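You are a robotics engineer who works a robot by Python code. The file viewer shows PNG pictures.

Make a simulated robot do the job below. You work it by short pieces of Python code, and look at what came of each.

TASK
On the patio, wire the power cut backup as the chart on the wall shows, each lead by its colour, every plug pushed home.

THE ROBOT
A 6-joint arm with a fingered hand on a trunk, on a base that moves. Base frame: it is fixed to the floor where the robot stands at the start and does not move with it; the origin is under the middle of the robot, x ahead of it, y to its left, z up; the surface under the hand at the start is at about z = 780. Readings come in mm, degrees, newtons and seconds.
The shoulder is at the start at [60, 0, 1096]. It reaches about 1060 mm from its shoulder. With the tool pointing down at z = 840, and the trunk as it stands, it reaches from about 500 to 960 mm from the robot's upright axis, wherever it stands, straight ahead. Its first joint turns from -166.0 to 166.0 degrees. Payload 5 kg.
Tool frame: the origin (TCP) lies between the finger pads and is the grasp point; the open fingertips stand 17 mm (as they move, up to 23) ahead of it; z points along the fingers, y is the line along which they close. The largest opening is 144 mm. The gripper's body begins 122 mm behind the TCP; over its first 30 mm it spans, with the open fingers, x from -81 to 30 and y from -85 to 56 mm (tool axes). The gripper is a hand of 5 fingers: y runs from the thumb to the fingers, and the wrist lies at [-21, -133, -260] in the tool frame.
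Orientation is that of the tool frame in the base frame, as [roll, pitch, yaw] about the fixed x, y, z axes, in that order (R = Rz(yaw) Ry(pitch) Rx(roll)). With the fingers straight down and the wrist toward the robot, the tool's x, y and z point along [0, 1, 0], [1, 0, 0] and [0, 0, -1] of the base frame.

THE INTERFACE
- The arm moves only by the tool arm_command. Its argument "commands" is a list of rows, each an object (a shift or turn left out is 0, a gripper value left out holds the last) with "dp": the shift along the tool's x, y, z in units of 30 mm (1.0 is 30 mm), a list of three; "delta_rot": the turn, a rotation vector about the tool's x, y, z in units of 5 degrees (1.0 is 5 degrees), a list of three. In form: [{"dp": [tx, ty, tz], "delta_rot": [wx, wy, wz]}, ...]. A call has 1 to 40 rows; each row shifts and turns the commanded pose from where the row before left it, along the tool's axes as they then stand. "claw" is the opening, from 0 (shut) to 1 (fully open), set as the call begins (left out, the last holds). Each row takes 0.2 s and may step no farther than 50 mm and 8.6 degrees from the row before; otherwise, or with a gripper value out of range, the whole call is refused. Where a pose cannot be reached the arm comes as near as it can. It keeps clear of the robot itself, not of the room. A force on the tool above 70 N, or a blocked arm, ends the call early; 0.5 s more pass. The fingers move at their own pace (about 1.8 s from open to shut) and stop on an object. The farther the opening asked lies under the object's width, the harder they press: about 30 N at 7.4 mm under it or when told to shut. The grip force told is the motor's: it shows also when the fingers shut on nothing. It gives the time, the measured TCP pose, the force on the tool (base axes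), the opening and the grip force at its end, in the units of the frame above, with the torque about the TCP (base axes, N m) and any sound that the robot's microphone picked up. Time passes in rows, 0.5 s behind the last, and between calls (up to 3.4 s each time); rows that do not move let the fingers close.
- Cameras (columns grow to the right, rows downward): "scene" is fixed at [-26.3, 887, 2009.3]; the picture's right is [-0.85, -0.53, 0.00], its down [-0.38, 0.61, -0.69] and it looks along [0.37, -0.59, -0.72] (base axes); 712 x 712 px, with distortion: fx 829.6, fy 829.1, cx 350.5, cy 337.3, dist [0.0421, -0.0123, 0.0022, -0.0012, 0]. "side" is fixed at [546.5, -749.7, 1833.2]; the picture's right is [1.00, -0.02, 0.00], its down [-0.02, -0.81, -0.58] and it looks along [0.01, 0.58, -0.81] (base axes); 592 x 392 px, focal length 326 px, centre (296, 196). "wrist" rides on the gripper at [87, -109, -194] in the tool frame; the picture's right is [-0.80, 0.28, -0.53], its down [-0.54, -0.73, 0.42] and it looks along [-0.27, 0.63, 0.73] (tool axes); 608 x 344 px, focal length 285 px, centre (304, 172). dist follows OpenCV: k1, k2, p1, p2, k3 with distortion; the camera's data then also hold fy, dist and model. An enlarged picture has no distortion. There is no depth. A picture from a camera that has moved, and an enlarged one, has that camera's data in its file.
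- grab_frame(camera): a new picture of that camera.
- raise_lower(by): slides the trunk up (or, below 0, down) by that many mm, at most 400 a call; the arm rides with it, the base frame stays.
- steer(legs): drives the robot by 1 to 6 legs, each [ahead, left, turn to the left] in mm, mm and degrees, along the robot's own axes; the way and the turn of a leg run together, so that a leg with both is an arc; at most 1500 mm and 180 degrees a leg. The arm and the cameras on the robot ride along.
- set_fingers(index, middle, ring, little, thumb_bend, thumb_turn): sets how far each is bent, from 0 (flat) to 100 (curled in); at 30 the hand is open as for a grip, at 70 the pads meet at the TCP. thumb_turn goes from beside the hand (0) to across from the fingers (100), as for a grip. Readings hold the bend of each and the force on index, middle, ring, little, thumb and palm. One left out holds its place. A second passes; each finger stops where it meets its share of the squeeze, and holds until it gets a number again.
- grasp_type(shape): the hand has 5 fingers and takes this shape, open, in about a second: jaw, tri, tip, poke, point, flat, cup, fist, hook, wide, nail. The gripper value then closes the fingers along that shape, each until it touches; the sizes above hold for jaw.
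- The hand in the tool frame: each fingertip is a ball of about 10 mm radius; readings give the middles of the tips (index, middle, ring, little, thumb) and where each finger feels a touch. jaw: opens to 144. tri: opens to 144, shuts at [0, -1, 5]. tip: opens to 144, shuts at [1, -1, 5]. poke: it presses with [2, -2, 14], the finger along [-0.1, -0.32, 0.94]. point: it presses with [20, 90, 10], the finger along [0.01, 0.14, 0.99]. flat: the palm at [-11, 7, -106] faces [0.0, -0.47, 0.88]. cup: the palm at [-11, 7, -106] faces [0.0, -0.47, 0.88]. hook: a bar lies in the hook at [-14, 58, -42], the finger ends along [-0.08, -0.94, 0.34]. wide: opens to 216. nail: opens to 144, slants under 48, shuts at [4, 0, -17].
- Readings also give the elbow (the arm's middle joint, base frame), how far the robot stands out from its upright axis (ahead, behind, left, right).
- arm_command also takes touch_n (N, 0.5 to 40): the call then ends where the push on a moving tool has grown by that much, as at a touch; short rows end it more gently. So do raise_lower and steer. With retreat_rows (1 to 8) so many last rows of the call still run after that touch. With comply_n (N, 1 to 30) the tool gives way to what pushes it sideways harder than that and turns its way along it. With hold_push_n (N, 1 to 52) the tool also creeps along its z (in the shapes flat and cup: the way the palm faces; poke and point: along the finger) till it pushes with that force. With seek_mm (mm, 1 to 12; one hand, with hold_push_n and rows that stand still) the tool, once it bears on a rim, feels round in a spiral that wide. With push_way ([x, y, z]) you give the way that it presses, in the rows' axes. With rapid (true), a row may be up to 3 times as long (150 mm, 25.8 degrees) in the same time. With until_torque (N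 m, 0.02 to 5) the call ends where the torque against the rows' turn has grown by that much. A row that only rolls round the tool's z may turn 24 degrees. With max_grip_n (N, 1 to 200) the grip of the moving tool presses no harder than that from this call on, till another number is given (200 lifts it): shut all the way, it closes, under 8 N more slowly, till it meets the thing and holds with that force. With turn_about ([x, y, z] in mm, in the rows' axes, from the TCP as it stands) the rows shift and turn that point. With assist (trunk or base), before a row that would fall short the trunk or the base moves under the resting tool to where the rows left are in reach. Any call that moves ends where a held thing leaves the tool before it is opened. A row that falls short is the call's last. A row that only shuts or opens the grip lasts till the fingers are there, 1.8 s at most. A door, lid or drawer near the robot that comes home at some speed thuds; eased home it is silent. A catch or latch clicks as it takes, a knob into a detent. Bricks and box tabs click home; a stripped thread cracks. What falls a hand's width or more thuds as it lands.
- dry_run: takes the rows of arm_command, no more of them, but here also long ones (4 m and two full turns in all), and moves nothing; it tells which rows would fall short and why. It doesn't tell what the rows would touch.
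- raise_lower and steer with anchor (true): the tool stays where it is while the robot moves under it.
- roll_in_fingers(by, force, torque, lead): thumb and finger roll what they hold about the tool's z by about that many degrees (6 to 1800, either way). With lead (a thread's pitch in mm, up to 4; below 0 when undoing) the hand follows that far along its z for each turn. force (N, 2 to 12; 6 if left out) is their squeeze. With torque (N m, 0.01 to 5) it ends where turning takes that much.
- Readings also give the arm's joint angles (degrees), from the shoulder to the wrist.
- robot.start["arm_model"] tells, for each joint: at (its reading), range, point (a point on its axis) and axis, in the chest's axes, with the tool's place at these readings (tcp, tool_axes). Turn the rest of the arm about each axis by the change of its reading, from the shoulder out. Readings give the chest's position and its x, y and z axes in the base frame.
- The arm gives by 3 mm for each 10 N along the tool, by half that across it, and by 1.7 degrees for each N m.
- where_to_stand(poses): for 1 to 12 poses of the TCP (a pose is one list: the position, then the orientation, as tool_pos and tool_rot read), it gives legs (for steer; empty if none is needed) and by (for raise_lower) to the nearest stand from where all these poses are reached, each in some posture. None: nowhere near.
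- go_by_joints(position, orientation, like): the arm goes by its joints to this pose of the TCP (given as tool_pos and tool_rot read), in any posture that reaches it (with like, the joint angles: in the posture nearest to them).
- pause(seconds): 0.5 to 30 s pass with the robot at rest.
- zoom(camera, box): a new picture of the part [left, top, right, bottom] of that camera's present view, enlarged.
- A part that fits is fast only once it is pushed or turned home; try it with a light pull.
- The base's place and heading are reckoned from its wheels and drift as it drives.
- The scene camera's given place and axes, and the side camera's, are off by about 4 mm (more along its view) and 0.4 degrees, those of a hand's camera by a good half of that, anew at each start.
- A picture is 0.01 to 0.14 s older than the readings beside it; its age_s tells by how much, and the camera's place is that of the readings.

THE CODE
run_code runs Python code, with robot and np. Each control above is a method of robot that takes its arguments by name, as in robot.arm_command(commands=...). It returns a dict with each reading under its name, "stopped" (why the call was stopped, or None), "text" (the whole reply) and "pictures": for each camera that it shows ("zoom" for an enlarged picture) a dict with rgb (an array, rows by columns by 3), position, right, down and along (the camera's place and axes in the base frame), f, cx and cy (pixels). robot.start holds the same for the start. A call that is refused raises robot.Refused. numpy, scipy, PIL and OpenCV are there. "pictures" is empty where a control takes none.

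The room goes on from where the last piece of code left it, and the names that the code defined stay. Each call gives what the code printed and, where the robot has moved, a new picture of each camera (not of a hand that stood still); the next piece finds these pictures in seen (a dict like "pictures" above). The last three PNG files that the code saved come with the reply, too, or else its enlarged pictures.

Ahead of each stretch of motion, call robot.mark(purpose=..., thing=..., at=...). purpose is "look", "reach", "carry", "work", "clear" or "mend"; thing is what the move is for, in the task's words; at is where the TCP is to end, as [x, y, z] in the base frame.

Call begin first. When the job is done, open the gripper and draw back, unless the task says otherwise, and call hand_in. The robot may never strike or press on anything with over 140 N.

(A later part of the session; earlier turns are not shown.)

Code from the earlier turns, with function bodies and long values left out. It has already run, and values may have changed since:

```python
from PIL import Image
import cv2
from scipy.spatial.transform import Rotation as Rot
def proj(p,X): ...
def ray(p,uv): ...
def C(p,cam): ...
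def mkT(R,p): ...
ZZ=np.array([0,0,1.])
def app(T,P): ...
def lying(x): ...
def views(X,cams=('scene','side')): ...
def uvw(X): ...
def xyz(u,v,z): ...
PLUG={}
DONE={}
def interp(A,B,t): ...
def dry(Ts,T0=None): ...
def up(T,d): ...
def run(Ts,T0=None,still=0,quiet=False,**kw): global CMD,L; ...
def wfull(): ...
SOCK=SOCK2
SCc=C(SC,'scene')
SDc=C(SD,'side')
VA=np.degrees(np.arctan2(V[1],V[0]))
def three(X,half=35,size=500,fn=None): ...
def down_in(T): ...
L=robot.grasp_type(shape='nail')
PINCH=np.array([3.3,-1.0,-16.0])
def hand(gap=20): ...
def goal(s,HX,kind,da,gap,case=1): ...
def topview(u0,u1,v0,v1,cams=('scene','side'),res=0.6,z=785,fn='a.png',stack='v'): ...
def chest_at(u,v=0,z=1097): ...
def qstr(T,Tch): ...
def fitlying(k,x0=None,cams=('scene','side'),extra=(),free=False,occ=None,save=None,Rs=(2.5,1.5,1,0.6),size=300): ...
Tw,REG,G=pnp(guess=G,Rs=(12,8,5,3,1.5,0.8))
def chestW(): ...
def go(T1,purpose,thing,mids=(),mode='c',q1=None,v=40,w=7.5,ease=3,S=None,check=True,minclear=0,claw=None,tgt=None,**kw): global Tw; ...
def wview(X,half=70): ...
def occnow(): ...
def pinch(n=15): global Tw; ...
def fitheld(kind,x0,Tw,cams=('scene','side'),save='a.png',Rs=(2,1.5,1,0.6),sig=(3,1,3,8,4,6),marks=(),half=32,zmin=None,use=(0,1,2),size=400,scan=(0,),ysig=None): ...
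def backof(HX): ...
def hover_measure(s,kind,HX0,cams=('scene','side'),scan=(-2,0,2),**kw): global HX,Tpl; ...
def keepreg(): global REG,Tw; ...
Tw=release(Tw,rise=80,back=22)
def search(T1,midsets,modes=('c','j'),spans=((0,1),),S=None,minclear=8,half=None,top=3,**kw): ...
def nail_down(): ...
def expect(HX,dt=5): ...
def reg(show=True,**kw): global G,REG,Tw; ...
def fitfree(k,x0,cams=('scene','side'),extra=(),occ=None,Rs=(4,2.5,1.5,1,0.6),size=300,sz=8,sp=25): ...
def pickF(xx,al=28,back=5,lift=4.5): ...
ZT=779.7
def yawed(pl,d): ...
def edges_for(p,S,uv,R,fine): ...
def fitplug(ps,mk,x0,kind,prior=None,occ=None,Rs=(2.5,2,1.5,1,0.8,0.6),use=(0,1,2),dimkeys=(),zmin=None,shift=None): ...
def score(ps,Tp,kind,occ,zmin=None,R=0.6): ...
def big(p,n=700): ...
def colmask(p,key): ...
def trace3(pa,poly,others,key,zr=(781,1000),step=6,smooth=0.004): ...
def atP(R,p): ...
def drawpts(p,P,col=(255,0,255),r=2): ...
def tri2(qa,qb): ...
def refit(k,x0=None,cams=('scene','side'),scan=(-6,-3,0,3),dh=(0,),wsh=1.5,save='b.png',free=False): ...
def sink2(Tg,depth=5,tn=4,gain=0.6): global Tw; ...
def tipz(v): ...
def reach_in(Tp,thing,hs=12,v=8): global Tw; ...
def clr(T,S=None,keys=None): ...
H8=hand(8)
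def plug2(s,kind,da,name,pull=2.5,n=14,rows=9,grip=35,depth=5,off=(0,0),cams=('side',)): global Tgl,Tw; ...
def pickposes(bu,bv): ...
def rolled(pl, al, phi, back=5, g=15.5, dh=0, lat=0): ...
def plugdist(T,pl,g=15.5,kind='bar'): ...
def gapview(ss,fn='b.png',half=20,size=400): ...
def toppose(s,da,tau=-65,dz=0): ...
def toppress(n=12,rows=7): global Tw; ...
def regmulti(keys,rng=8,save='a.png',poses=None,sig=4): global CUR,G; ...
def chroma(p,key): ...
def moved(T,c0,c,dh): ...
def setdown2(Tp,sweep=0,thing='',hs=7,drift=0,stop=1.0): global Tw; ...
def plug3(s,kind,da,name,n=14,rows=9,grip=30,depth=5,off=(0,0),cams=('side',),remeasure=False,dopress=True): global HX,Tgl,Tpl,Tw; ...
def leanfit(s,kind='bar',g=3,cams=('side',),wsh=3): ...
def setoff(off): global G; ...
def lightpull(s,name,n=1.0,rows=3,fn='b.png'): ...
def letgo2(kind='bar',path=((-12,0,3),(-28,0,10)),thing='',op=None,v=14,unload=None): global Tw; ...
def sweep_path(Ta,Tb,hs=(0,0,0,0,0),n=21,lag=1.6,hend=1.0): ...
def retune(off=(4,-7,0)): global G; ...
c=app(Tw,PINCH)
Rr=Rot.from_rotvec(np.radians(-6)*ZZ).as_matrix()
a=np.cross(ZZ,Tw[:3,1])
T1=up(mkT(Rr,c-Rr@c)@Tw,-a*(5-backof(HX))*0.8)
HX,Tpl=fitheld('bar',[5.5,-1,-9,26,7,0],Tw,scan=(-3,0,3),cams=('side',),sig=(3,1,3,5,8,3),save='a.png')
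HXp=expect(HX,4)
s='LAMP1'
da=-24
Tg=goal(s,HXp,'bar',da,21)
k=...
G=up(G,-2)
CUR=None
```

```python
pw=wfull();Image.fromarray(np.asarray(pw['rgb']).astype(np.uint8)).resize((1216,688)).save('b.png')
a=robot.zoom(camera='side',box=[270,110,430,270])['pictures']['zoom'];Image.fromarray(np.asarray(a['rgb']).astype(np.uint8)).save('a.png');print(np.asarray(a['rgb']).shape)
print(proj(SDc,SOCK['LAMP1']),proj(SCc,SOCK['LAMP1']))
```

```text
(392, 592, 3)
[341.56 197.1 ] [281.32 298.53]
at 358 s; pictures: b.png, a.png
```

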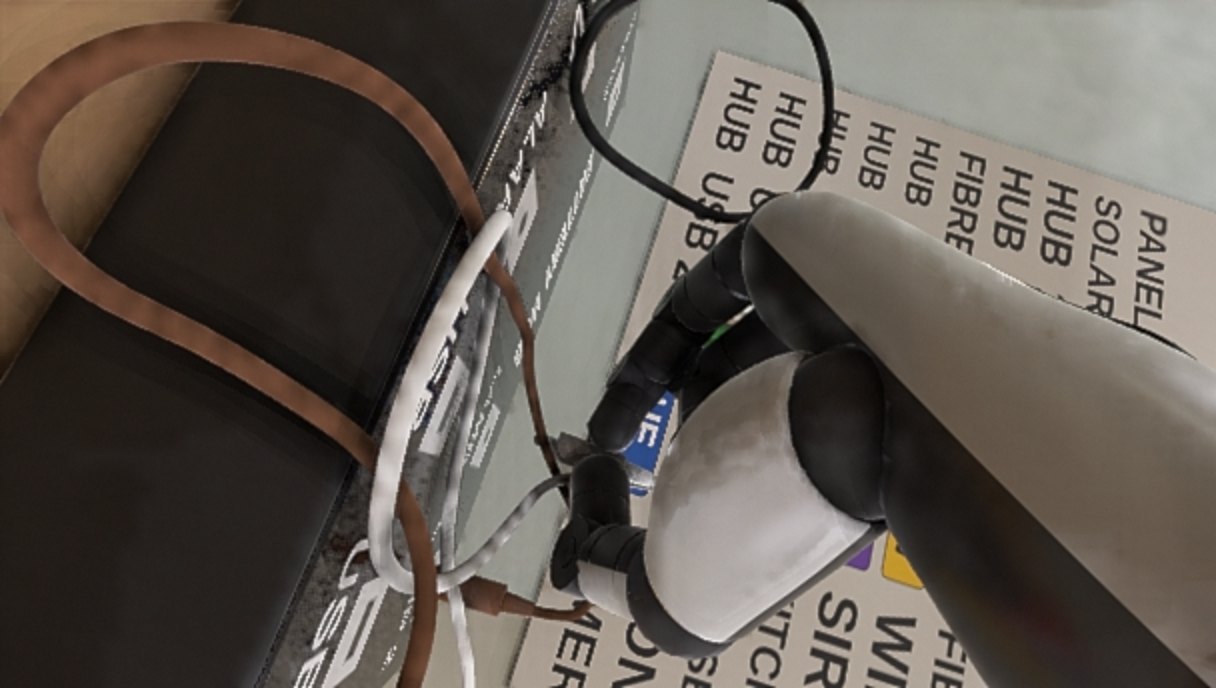

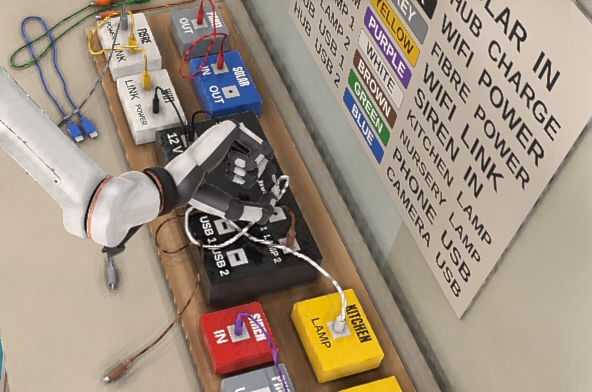

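```python
pw=wview(SOCK['LAMP1']+15*ZZ,60);ps=views(SOCK['LAMP1']+10*ZZ,('side',))[0]
a=robot.zoom(camera='side',box=[316,175,376,215])['pictures']['zoom'];a=C(a,'side')
im=np.asarray(a['rgb']).astype(np.uint8).copy();im=cv2.resize(im,None,fx=2,fy=2,interpolation=cv2.INTER_CUBIC)
W=REG(wfull())
for px,col in [((272,222),(0,255,0)),((265,185),(0,255,255)),((280,243),(255,0,255))]:
    o,d=ray(W,np.array(px,float))
    for t in np.arange(120,300,10):
        X=o+d*t;p=proj(a,X)*2;cv2.circle(im,(int(p[0]),int(p[1])),3,col,-1)
        if t%30==0: 
            r=uvw(X)-uvw(SOCK['LAMP1']);cv2.putText(im,'%d,%d,%d'%tuple(r),(int(p[0])+4,int(p[1])),0,0.4,col,1)
Image.fromarray(im).save('a.png')
Image.fromarray(np.asarray(pw['rgb']).astype(np.uint8)).save('b.png')
```

```text
at 358 s; pictures: a.png, b.png
```

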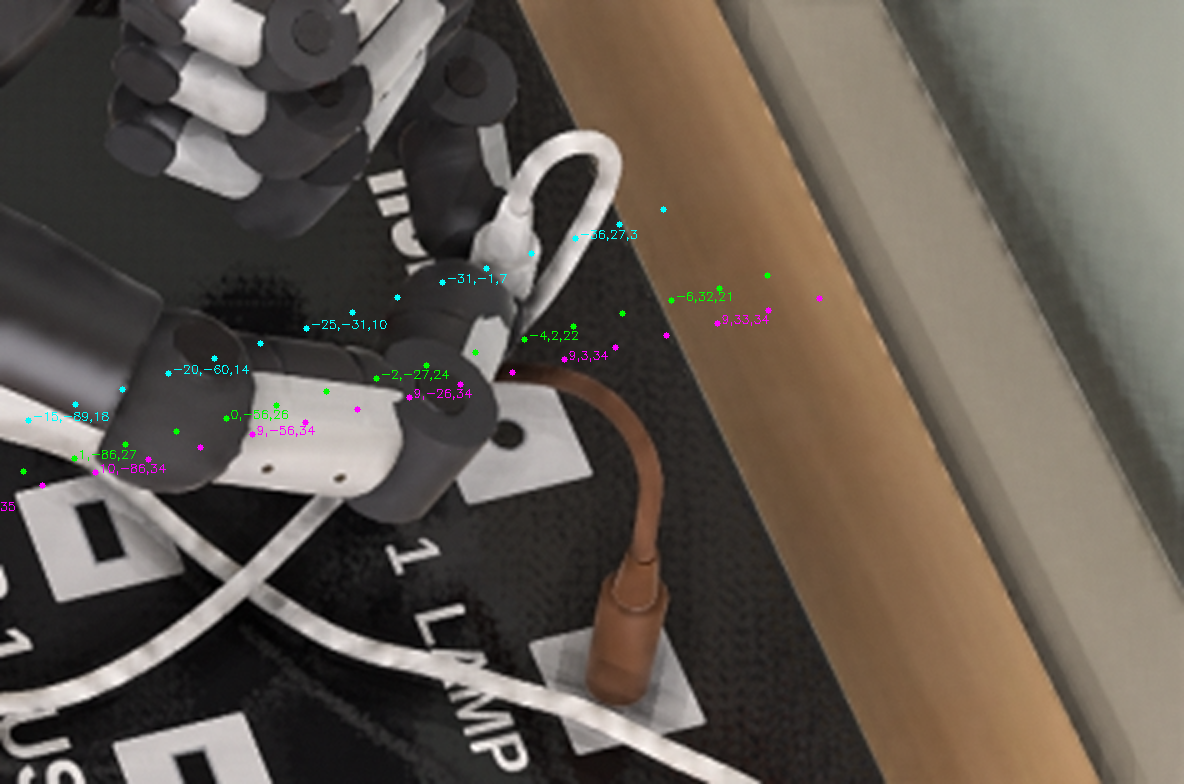

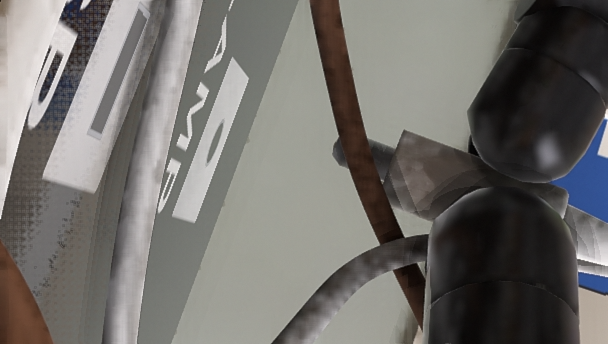

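```python
h=plug3('LAMP1','bar',-24,('white','HUB LAMP 1'),grip=35,rows=10);print(h)
```

```text
seated clearance [(5.7, 'HUB'), (19.0, 'plug LAMP2'), (22.5, 'relief LAMP2'), (52.5, 'TABLE')]
pnp [-0.1   0.14 -0.46 -0.19  0.05 -0.08] sd [0.21 0.14 0.07] 9V:0.3 ALARM:0.2 USB1:0.1 USB2:0.8 REJECTED
at 3.5: reading [0.8  0.65 4.97] camera [0.8  0.65 4.97] [-0.5, 0.5, 0.3]
entered: tool vs rim pose [ 1.22  1.95 -3.03] F(u,v,z) [-0.22 -0.46 -1.2 ] stop 
press: sank 7.5 F [-2.2, 1.3, 13.2] mean [-0.87, 0.69, 9.2] grip 30.0 [[0.9, 5.6, -8.9], None, None, None, [0.1, -5.1, -8.8]] heard: snap 
snap
at 365 s; pictures: scene, wrist, side, b.png
```

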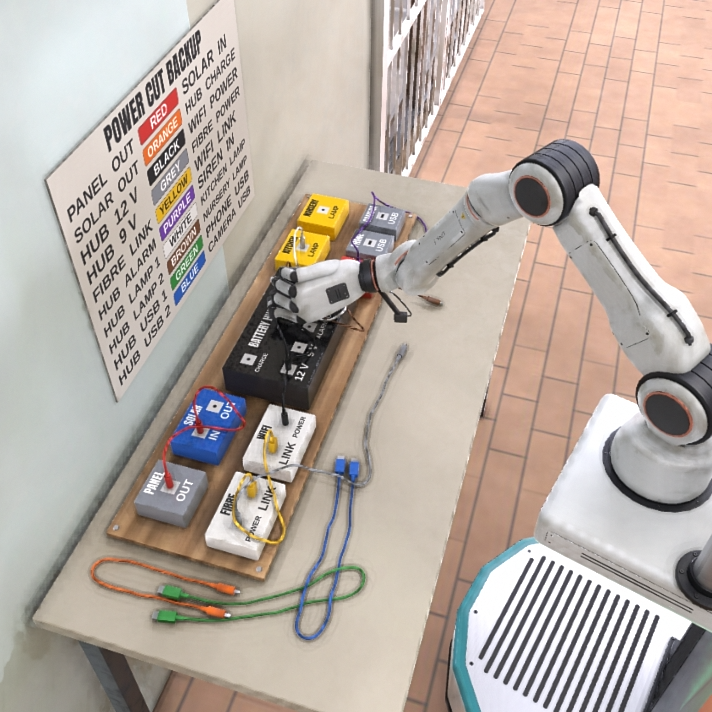

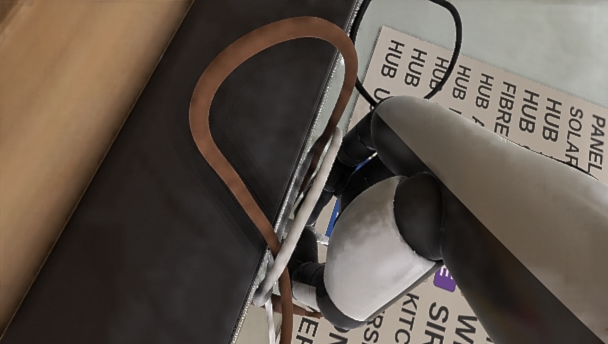

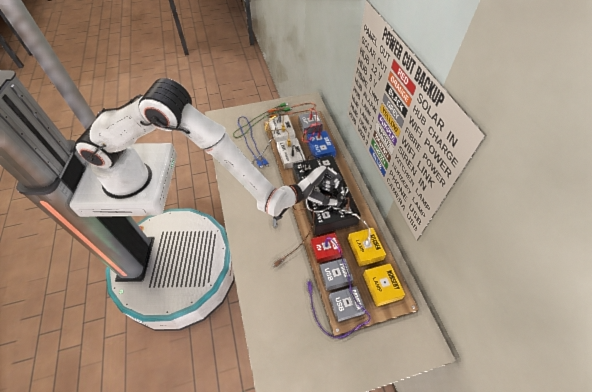

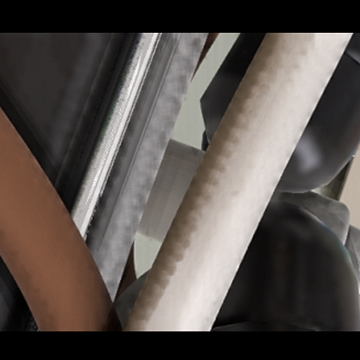

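```python
DONE['LAMP1']='wh2'
letgo2('bar',path=((-12,0,3),(-30,0,20),(-50,0,45)),thing='white plug in HUB LAMP 1',op=15)
reg();gapview(['LAMP1','LAMP2']);topview(150,700,330,790,res=0.55,z=800,fn='a.png',stack='h')
```

```text
t367.4 pinch[672.1 -57.  915.7] psi/tau[ 81.  -69.1] F[-0.5, 0.0, 0.7] Tq[0.0, -0.01, 0.0] gap15.7 grip0.1 ff[0.0, 0.0, 0.0, 0.0, 0.1] tips[[4.0, 18.2, -16.1], [2.8, -19.6, -16.9]] q[ 16  38 111 105  64 114] err[-3.6  8.1 -4.6] [-0.3  0.5  0.6]  {"joints allow a turn about the tool's z of": [100.0, -70.0]}
pnp [ 0.6   0.5  -0.11 -0.05  0.15  0.09] sd [0.07 0.03 0.01] CHARGE:0.8 9V:1.0 12V:0.8 ALARM:0.7 USB1:1.0 LAMP1:0.7 USB2:0.7 LAMP2:0.6
at 367 s; pictures: scene, wrist, side, b.png, a.png
```

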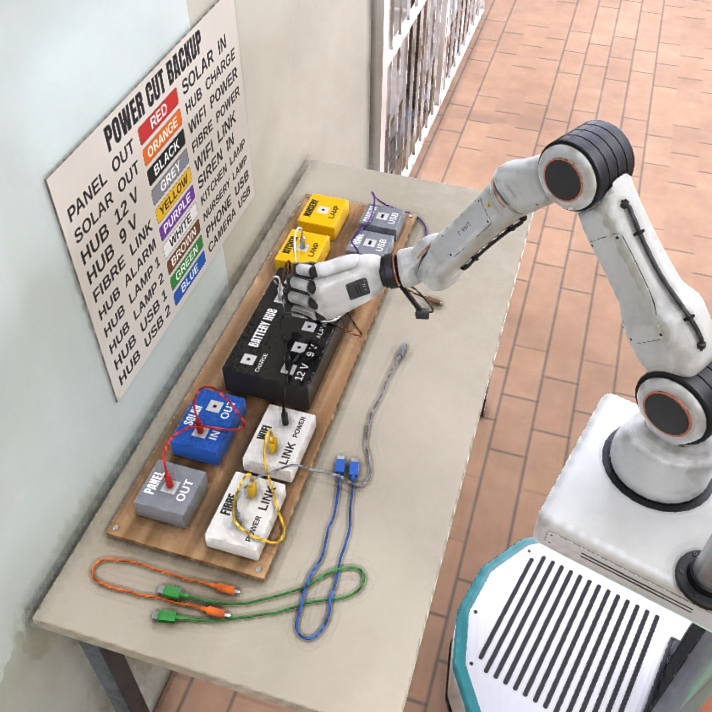

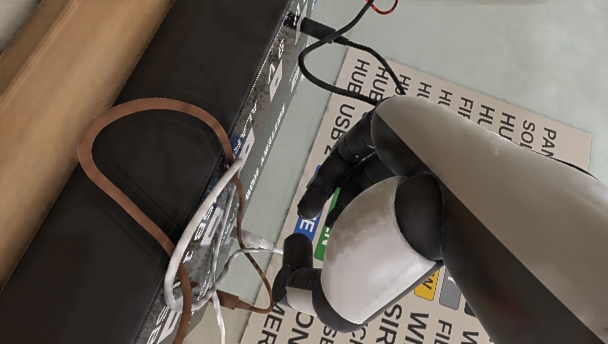

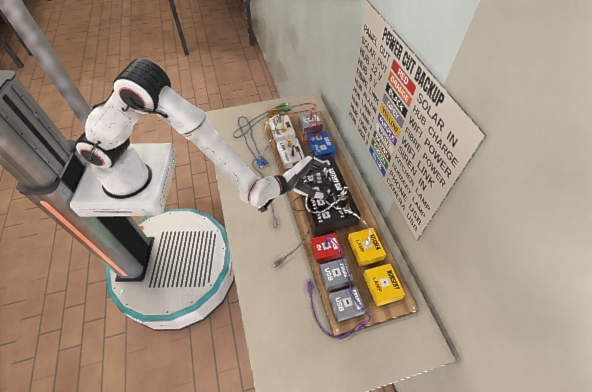

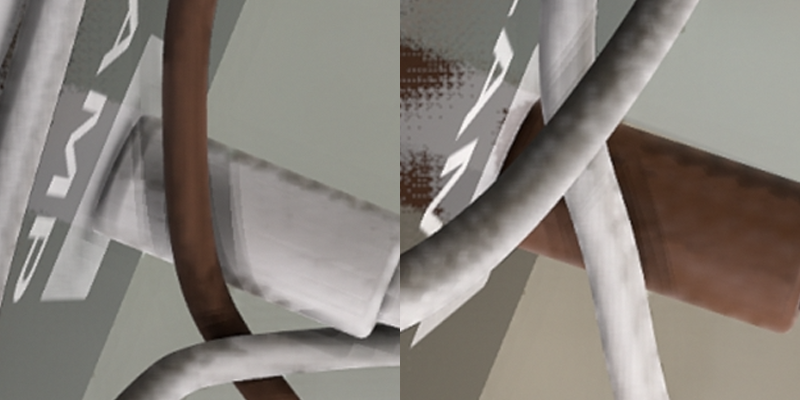

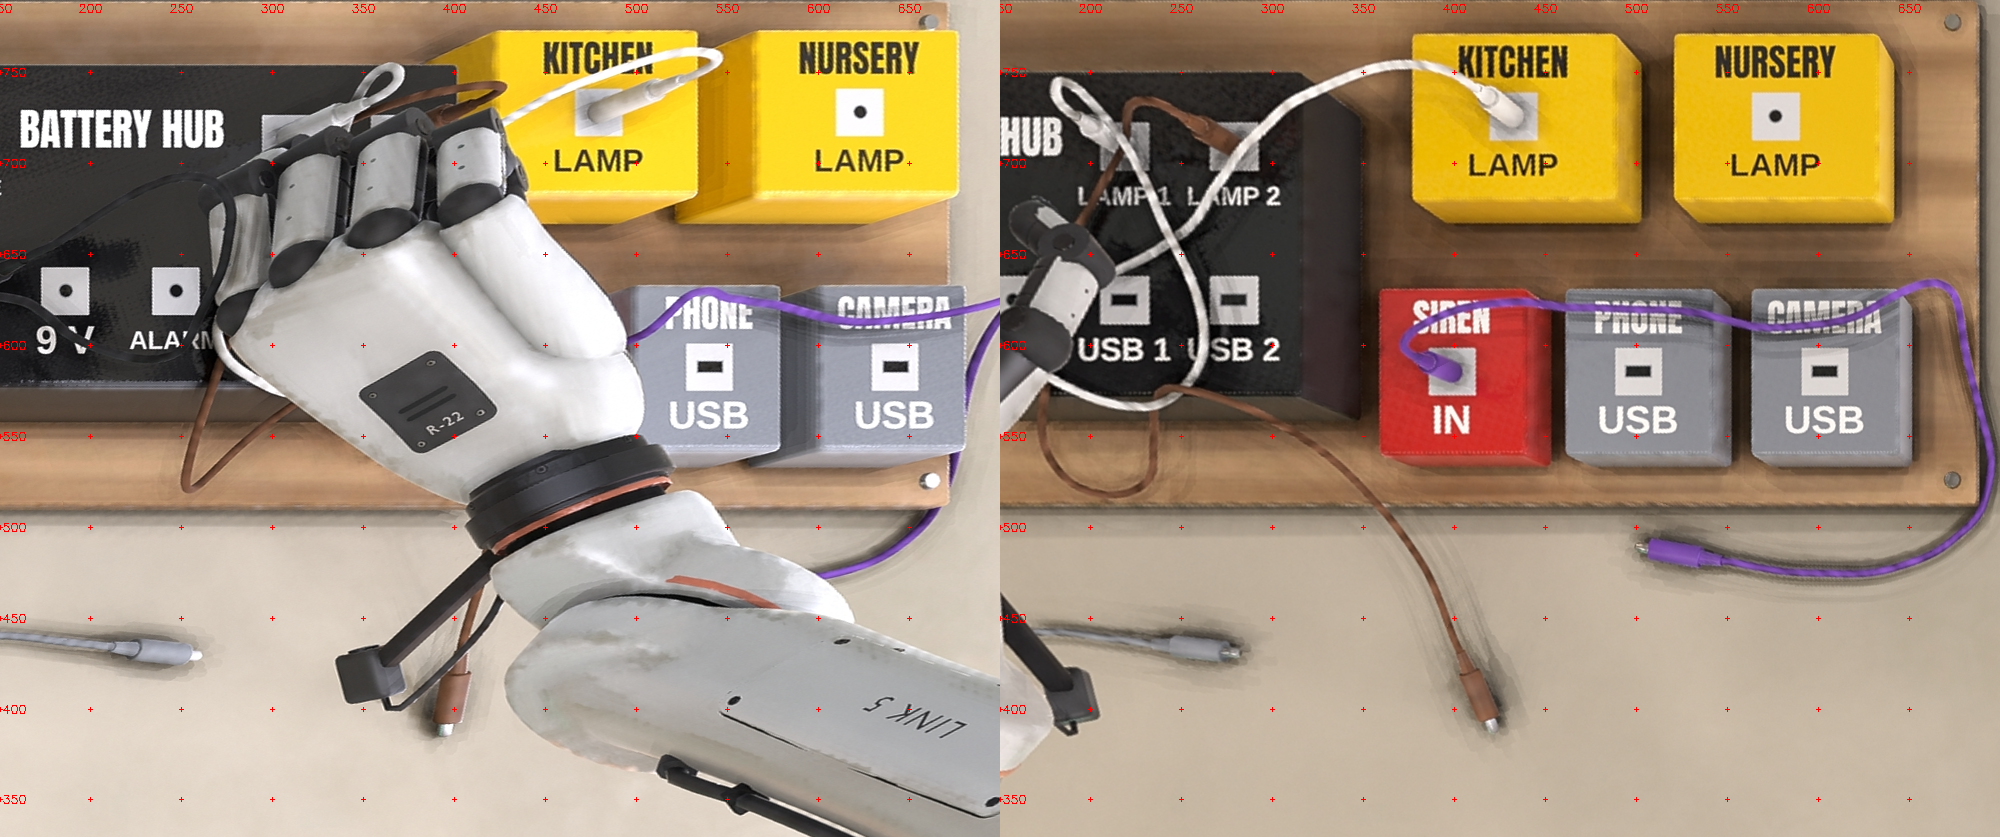

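```python
CUR='br'
X=xyz(408,408,785);best=None
for du in(-4,0,4):
  for dv in(-5,0,5):
    p=xyz(408+du,408+dv,785)
    xx,im=fitlying('br2',[p[0],p[1],785,-70+VA-90])
    break
Image.fromarray(im).save('a.png')
```

```text
br2 [ 492.1  -290.17  785.06 -147.71    0.09    0.  ] uv [404.6  403.31 785.06] ang -72 [(143, 0.17), (140, 0.16)]
br2 [ 494.09 -293.74  784.85 -142.41   -0.11   -0.  ] uv [408.56 404.33 784.85] ang -67 [(141, 0.14), (140, 0.69)]
br2 [ 493.74 -294.37  785.24 -144.68   -0.22   -0.  ] uv [409.08 403.84 785.24] ang -69 [(142, 0.13), (140, 0.59)]
at 367 s; pictures: a.png
```

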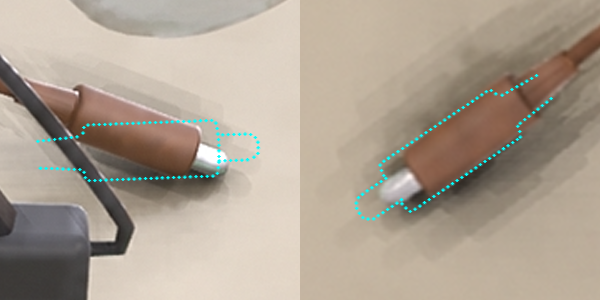

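```python
p=xyz(405,408,790);res=[]
for pit in(-15,-25):
    xx,im=fitfree('br2',[p[0],p[1],790,-68+VA-90,pit,0]);res.append((xx,im))
Image.fromarray(np.vstack([r[1] for r in res])).save('a.png')
xx=res[0][0]
print('base',uvw(L['chest position']))
for al in (20,27,35):
  Tp=pickF(xx,al,lift=2)
  for b in [(0,-100),(100,-100),(150,-50),(200,-100),(200,-30)]:
    print(al,b,qstr(Tp,chest_at(*b)))
HXp=np.array([4.5,0,-6.5,22,0,0])
for b in [(0,-100),(100,-100),(150,-50),(200,-100),(200,-30)]:
  for da_ in(-60,-45,-30): print(b,da_,qstr(goal('NURSERY',HXp,'bar',da_,0),chest_at(*b)),clr(goal('NURSERY',HXp,'bar',da_,-9),H8)[:2])
```

```text
br2 [ 498.31 -292.8   789.66 -151.34  -23.39   -0.  ] uv [408.71 408.66 789.66] ang -76 [(135, 0.71), (142, 0.97)]
br2 [ 498.31 -292.79  789.66 -151.35  -23.42   -0.  ] uv [408.7  408.66 789.66] ang -76 [(135, 0.72), (142, 0.97)]
base [  -5.11  -98.79 1096.6 ]
20 (0, -100) [32, 66, 52, -18, 114, 166] / [32, 66, 52, -123, -114, 61] self76 arm176
20 (100, -100) [26, 54, 76, -6, 97, 175]x / [26, 54, 76, -127, -97, 54] self82 arm176
20 (150, -50) [25, 45, 93, -1, 87, 176]x / [25, 45, 94, -130, -87, 47] self92 arm176
20 (200, -100) [18, 46, 91, 3, 86, -179]x / [18, 46, 91, -127, -86, 51] self86 arm176
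20 (200, -30) [22, 40, 104, 4, 80, 178]x / [22, 40, 104, -130, -80, 44] self95 arm176
27 (0, -100) [30, 70, 45, -26, 122, 169] / [30, 70, 45, -122, -121, 72] self63 arm165
27 (100, -100) [24, 57, 70, -13, 103, 180]x / [24, 57, 70, -129, -103, 64] self69 arm165
27 (150, -50) [23, 47, 89, -7, 91, -178]x / [23, 47, 89, -133, -91, 56] self79 arm165
27 (200, -100) [16, 49, 86, -3, 91, -173]x / [16, 49, 86, -129, -91, 61] self72 arm165
27 (200, -30) [20, 42, 99, -2, 85, -175]x / [20, 42, 100, -133, -84, 54] self83 arm165
35 (0, -100) [28, 77, 33, -38, 135, 167] / [28, 77, 34, -118, -134, 87] self48 arm151
35 (100, -100) [21, 61, 63, -21, 111, -177]x / [21, 61, 63, -129, -111, 75] self54 arm151
35 (150, -50) [20, 51, 84, -14, 98, -172]x / [20, 51, 84, -134, -98, 67] self64 arm151
35 (200, -100) [14, 53, 79, -10, 98, -168] / [14, 53, 80, -130, -98, 72] self56 arm151
35 (200, -30) [17, 45, 94, -9, 90, -169] / [17, 45, 94, -135, -90, 64] self68 arm151
(0, -100) -60 [25, 68, 61, 128, 31, 131] / [25, 68, 61, -36, -31, -34] self145 arm103 [(4.9, 'NURSERY'), (5.5, 'SIREN')]
(0, -100) -45 [31, 72, 51, 93, 45, 150] / [31, 72, 51, -64, -45, -7] self139 arm113 [(4.9, 'NURSERY'), (15.1, 'KITCHEN')]
(0, -100) -30 [35, 90, 17, 63, 65, 167] / [35, 90, 18, -82, -65, 22] self119 arm117 [(4.9, 'NURSERY'), (15.0, 'KITCHEN')]
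(100, -100) -60 [18, 59, 79, 148, 36, 110] / [18, 59, 79, -13, -36, -51] self152 arm103 [(4.9, 'NURSERY'), (5.5, 'SIREN')]
(100, -100) -45 [24, 61, 74, 112, 45, 130] / [24, 61, 74, -44, -45, -27] self149 arm113 [(4.9, 'NURSERY'), (15.1, 'KITCHEN')]
(100, -100) -30 [29, 67, 62, 84, 59, 141] / [29, 67, 62, -65, -59, -7] self142 arm117 [(4.9, 'NURSERY'), (15.0, 'KITCHEN')]
(150, -50) -60 [17, 51, 95, 152, 46, 101] / [17, 51, 95, -4, -46, -55] self157 arm103 [(4.9, 'NURSERY'), (5.5, 'SIREN')]
(150, -50) -45 [24, 52, 92, 120, 52, 117] / [24, 52, 92, -33, -52, -36] self152 arm113 [(4.9, 'NURSERY'), (15.1, 'KITCHEN')]
(150, -50) -30 [29, 57, 83, 91, 62, 128] / [29, 57, 83, -55, -62, -19] self144 arm117 [(4.9, 'NURSERY'), (15.0, 'KITCHEN')]
(200, -100) -60 [10, 53, 91, 163, 42, 97]x / [10, 53, 91, 5, -42, -62] self156 arm103 [(4.9, 'NURSERY'), (5.5, 'SIREN')]
(200, -100) -45 [17, 54, 89, 129, 47, 115] / [17, 54, 89, -27, -47, -40] self155 arm113 [(4.9, 'NURSERY'), (15.1, 'KITCHEN')]
(200, -100) -30 [22, 57, 81, 98, 57, 128] / [22, 57, 81, -51, -57, -22] self149 arm117 [(4.9, 'NURSERY'), (15.0, 'KITCHEN')]
(200, -30) -60 [13, 46, 104, 157, 51, 95] / [13, 46, 104, 4, -51, -58] self153 arm103 [(4.9, 'NURSERY'), (5.5, 'SIREN')]
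(200, -30) -45 [21, 48, 102, 126, 55, 109] / [21, 48, 102, -25, -55, -42] self149 arm113 [(4.9, 'NURSERY'), (15.1, 'KITCHEN')]
(200, -30) -30 [27, 51, 94, 97, 63, 120] / [27, 51, 94, -49, -63, -26] self142 arm117 [(4.9, 'NURSERY'), (15.0, 'KITCHEN')]
at 367 s; pictures: a.png
```

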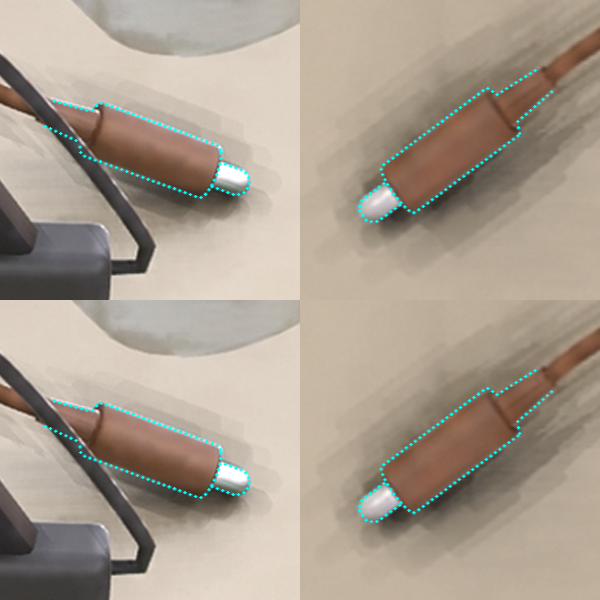

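```python
xb=xx.copy();Tp=pickF(xb,24,lift=2);Th=up(Tp,24)
print(uvw(app(Tp,PINCH)),qstr(Th,chestW()),qstr(Tp,chestW()),clr(Tp,hand(15)))
k=search(Th,[[],[xyz(320,520,915)],[xyz(330,500,900)]],modes=('j',),S=hand(15),minclear=8,lift=(0,0,10),pre=(0,0,25),half=1);print(k)
```

```text
[407.78 412.34 793.48] [31, 66, 50, -24, 120, 167] / [31, 65, 50, -121, -120, 69] self67 arm193 [31, 68, 49, -22, 118, 168] / [31, 68, 49, -123, -118, 67] self69 arm170 [(1.8, 'TABLE'), (47.8, 'BOARD'), (53.4, 'SIREN'), (78.5, 'HUB')]
568 mids 1 j  {'ok': True, 'q': [31, 66, 50, -24, 120, 167], 'marg': 5, 'jump': 3, 'clear': (39.0, 'TABLE', (1, -51, -33)), 'arm': 187, 'selfc': 66, 'rot': 89, 'jt': 366, 'mid': (53.5, 'HUB')}
569 mids 0 j  {'ok': True, 'q': [31, 66, 50, -24, 120, 167], 'marg': 5, 'jump': 3, 'clear': (39.0, 'TABLE', (1, -51, -33)), 'arm': 187, 'selfc': 66, 'rot': 89, 'jt': 367, 'mid': (41.7, 'HUB')}
569 mids 2 j  {'ok': True, 'q': [31, 66, 50, -24, 120, 167], 'marg': 5, 'jump': 3, 'clear': (39.0, 'TABLE', (1, -51, -33)), 'arm': 187, 'selfc': 66, 'rot': 89, 'jt': 367, 'mid': (48.4, 'HUB')}
231,637,912 ψ80 τ-69 e0 | 237,629,921 ψ83 τ-68 e2 | 267,588,920 ψ90 τ-64 e5 | 310,531,916 ψ100 τ-56 e7 | 343,490,906 ψ110 τ-42 e5 | 384,440,879 ψ116 τ-19 e2 | 406,413,849 ψ118 τ-2 e0 | 407,412,817 ψ118 τ0 e0
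{'mids': [array([ 583.76, -178.94,  915.  ])], 'mode': 'j', 'q1': array([ 30.67,  65.52,   0.  ,  49.99, -23.62, 120.4 , 166.72]), 'lift': (0, 0, 10), 'pre': (0, 0, 25)}
at 367 s; pictures: none, as the robot has not moved
```

```python
go(Th,'reach','brown lead, free plug',S=hand(15),v=34,w=7,ease=4,tgt=Tp,**k)
retune((4,-7,0));CUR='br';PLUG['br2']=xb[:4].copy()
regmulti(['br2'],rng=8,poses={'br2':xb})
xx,im=fitfree('br2',xb,extra=[wview(xb[:3],62)],occ=occnow(),Rs=(2,1.5,1,0.6));Image.fromarray(im).save('b.png')
```

```text
18 {'ok': True, 'q': [31, 66, 50, -24, 120, 167], 'marg': 5, 'jump': 2, 'clear': (39.0, 'TABLE', (1, -51, -33)), 'arm': 187, 'selfc': 66, 'rot': 89, 'jt': 366, 'mid': (53.5, 'HUB')}
t371.4 pinch[ 500.5 -283.7  819.6] psi/tau[119.1   0.7] F[-0.4, -1.0, -0.3] Tq[-0.01, -0.01, 0.05] gap15.7 grip0.2 ff[0.0, 0.0, 0.0, 0.1, 0.0] tips[[4.0, 18.2, -16.1], [2.8, -19.6, -16.9]] q[ 31  66  49 -24 121 166] err[-1.2  7.4  2.2] [0.2 0.2 0.4]  {"joints allow a turn about the tool's z of": [0.0, -200.0]}
br2 [-3.2 -2. ] [(95, 0.95)]; 
regmulti [-3.45 -1.22 -0.87 -0.    0.01  0.  ] res [-0.1 -0. ] offset [ 0.55 -8.22 -0.87]
br2 [ 498.38 -292.84  789.73 -152.06  -23.93   -0.  ] uv [408.76 408.72 789.73] ang -77 [(20, 0.6), (80, 0.9), (95, 0.99)]
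at 371 s; pictures: scene, wrist, side, a.png, b.png
```

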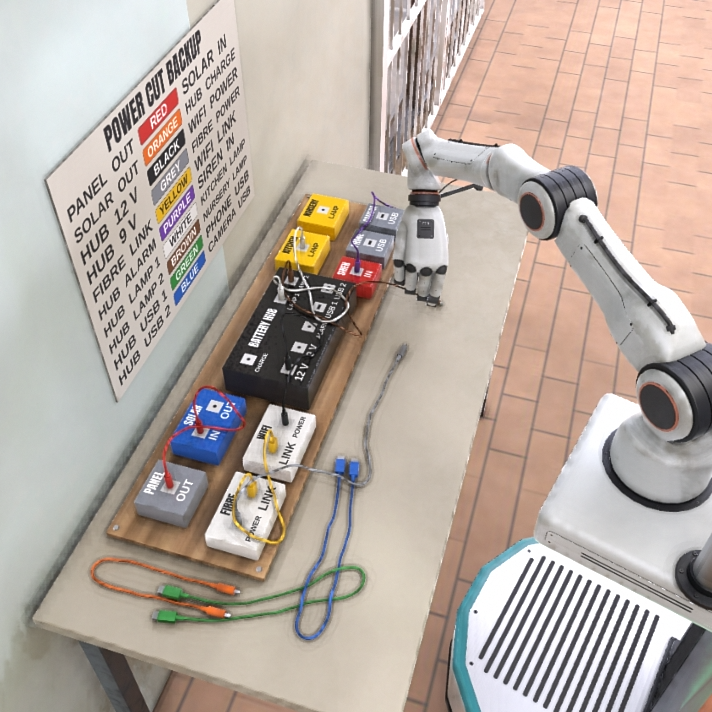

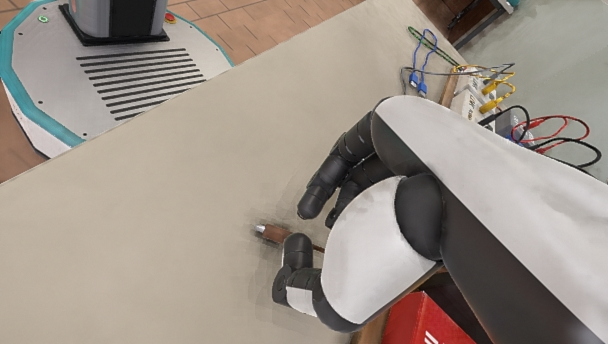

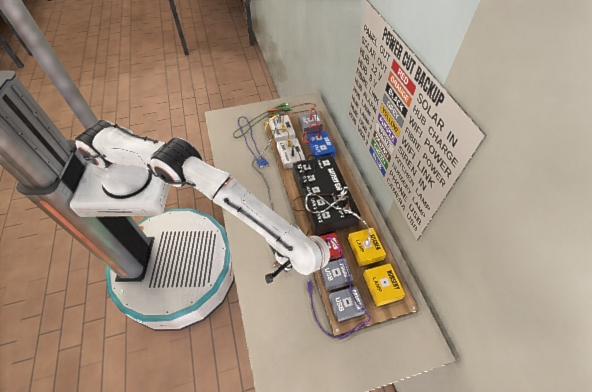

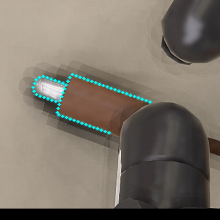

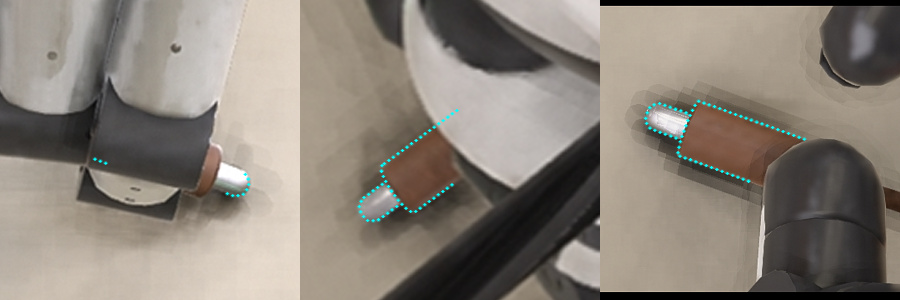

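```python
print({k_:(uvw(PLUG[k_][:3]).round(0).tolist(),round((PLUG[k_][3]-VA+90+180)%360-180)) for k_ in PLUG if k_[:2] in('bl','gy','pu','gr','or')})
xb=xx.copy()
regmulti(['br2','bl1','bl2'],rng=8,poses={'br2':xb})
```

```text
{'or1': ([-326.0, 567.0, 786.0], -89), 'or2': ([-366.0, 566.0, 786.0], -89), 'gr1': ([-357.0, 641.0, 783.0], 86), 'gr2': ([-395.0, 636.0, 783.0], 89), 'bl1': ([-51.0, 459.0, 783.0], 12), 'bl2': ([-47.0, 419.0, 783.0], 12), 'gy1': ([239.0, 463.0, 785.0], 27), 'gy2': ([251.0, 435.0, 785.0], -6), 'pu1': ([516.0, 489.0, 785.0], 174), 'pu2': ([535.0, 436.0, 785.0], -176)}
br2 [-0. -0.] [(94, 0.97)]; bl1 [-4.2 -1.4] [(24, 0.42)]; bl2 [-0.2 -3.9] [(104, 0.3)]; 
regmulti [-0.03 -0.01 -0.01 -0.    0.   -0.  ] res [-0. -0.] offset [ 0.52 -8.23 -0.88]
at 371 s; pictures: a.png
```

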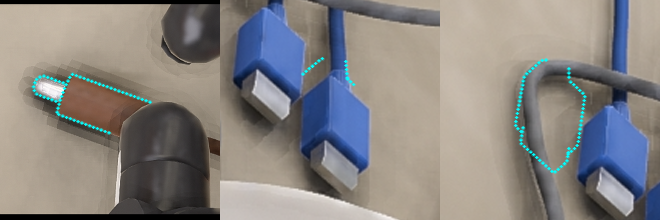

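```python
CUR='bl';ims=[]
for k_,uv_ in(('bl1',(-50,466)),('bl2',(-48,441))):
    p=xyz(*uv_,783);x_,im=fitlying(k_,[p[0],p[1],783,12+VA-90]);PLUG[k_]=x_[:4];ims.append(im)
Image.fromarray(np.hstack(ims)).save('b.png')
CUR='br';regmulti(['br2','bl1','bl2'],rng=8,poses={'br2':xb})
```

```text
bl1 [439.37 167.17 783.3  -61.36   0.11  -0.  ] uv [-51.29 467.29 783.3 ] ang 14 [(146, 0.81), (127, 0.83)]
bl2 [415.28 159.54 783.35 -62.29   0.43  -0.01] uv [-49.98 442.06 783.35] ang 13 [(145, 0.86), (128, 0.9)]
br2 [-0.  0.] [(94, 0.97)]; bl1 [-0.4 -0.3] [(4, 1.0)]; bl2 [-0.7  0.1] [(54, 0.7)]; 
regmulti [ 0.01  0.25 -0.42 -0.03 -0.01  0.05] res [ 0.  0. -0. -0.] offset [ 0.53 -7.98 -1.3 ]
at 371 s; pictures: b.png, a.png
```

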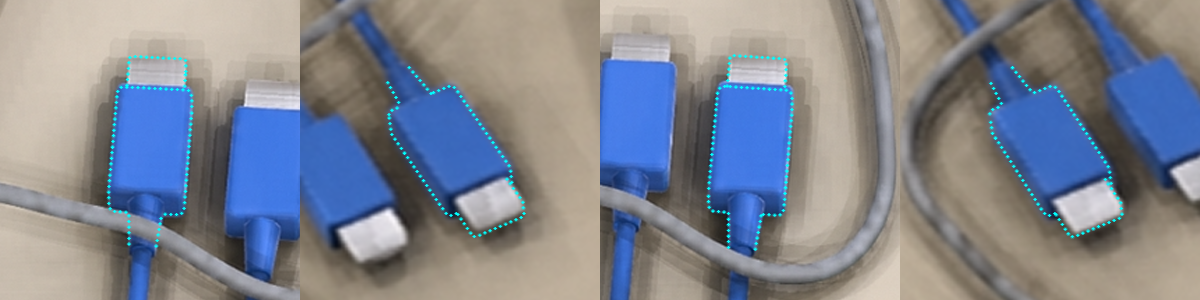

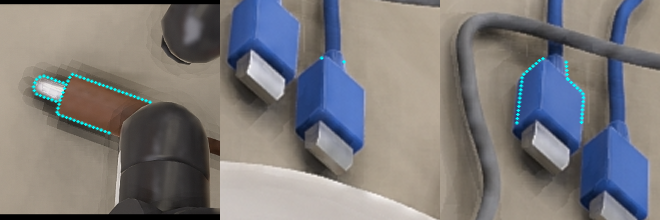

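```python
Tp=pickF(xb,24,lift=2);print(qstr(Tp,chestW()),uvw(app(Tp,PINCH)))
reach_in(Tp,'brown lead, free plug')
x0=(np.linalg.inv(Tw)@lying(xb))[:3,3];print('expected in hand',x0)
HX,Tpl=fitheld('bar',[x0[0],x0[1],x0[2],24,0,0],Tw,scan=(-3,0,3),cams=('side',),sig=(3,3,3,5,8,3))
```

```text
[31, 68, 50, -21, 117, 168] / [31, 68, 50, -123, -117, 67] self69 arm171 [407.9  412.38 793.58]
at [ 0.45  0.29 -0.99] [0.6, -0.6, 0.1] None
expected in hand [  7.22  -0.46 -13.13]
held [ 3.84  1.09 -5.79 16.74  3.87  0.  ] back 3.6 [(115, 0.83), (71, 0.85)] [[0.0, -0.0], [0.0, 0.1]]
at 373 s; pictures: scene, wrist, side, a.png
```

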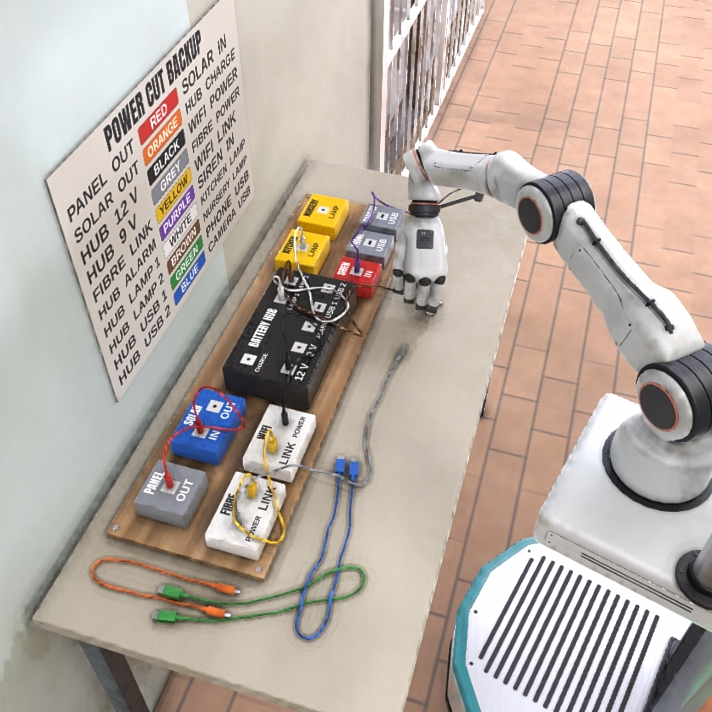

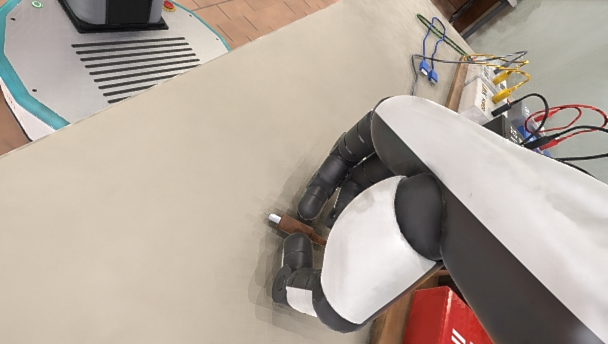

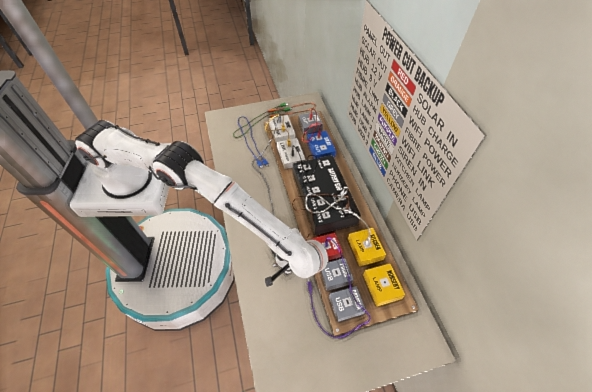

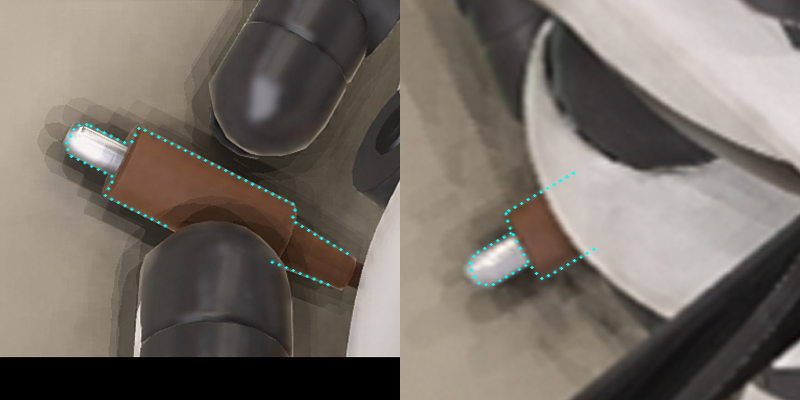

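```python
z0=Tw[2,3];run([Tw]*4,T0=Tw,hold_push_n=3,push_way=down_in(Tw),quiet=True);keepreg();print('sank',z0-Tw[2,3],L['force'],L.get('touch'),nail_down(),uvw(app(Tw,PINCH)))
HX,Tpl=fitheld('bar',[4,0,-10,18,0,0],Tw,scan=(-3,0,3),cams=('side',),sig=(3,3,3,5,8,3))
```

```text
sank 2.4845648579463386 [-0.5, 0.7, 2.7] [[9.5, 11.9, -5.2], None, None, None, None] (True, False) [407.47 412.21 790.1 ]
held [  4.28   0.8  -10.23   4.23  -3.     0.  ] back 1.3 [(116, 0.91), (67, 0.69)] [[0.0, -0.0], [0.5, 0.4]]
at 374 s; pictures: scene, wrist, side, a.png
```

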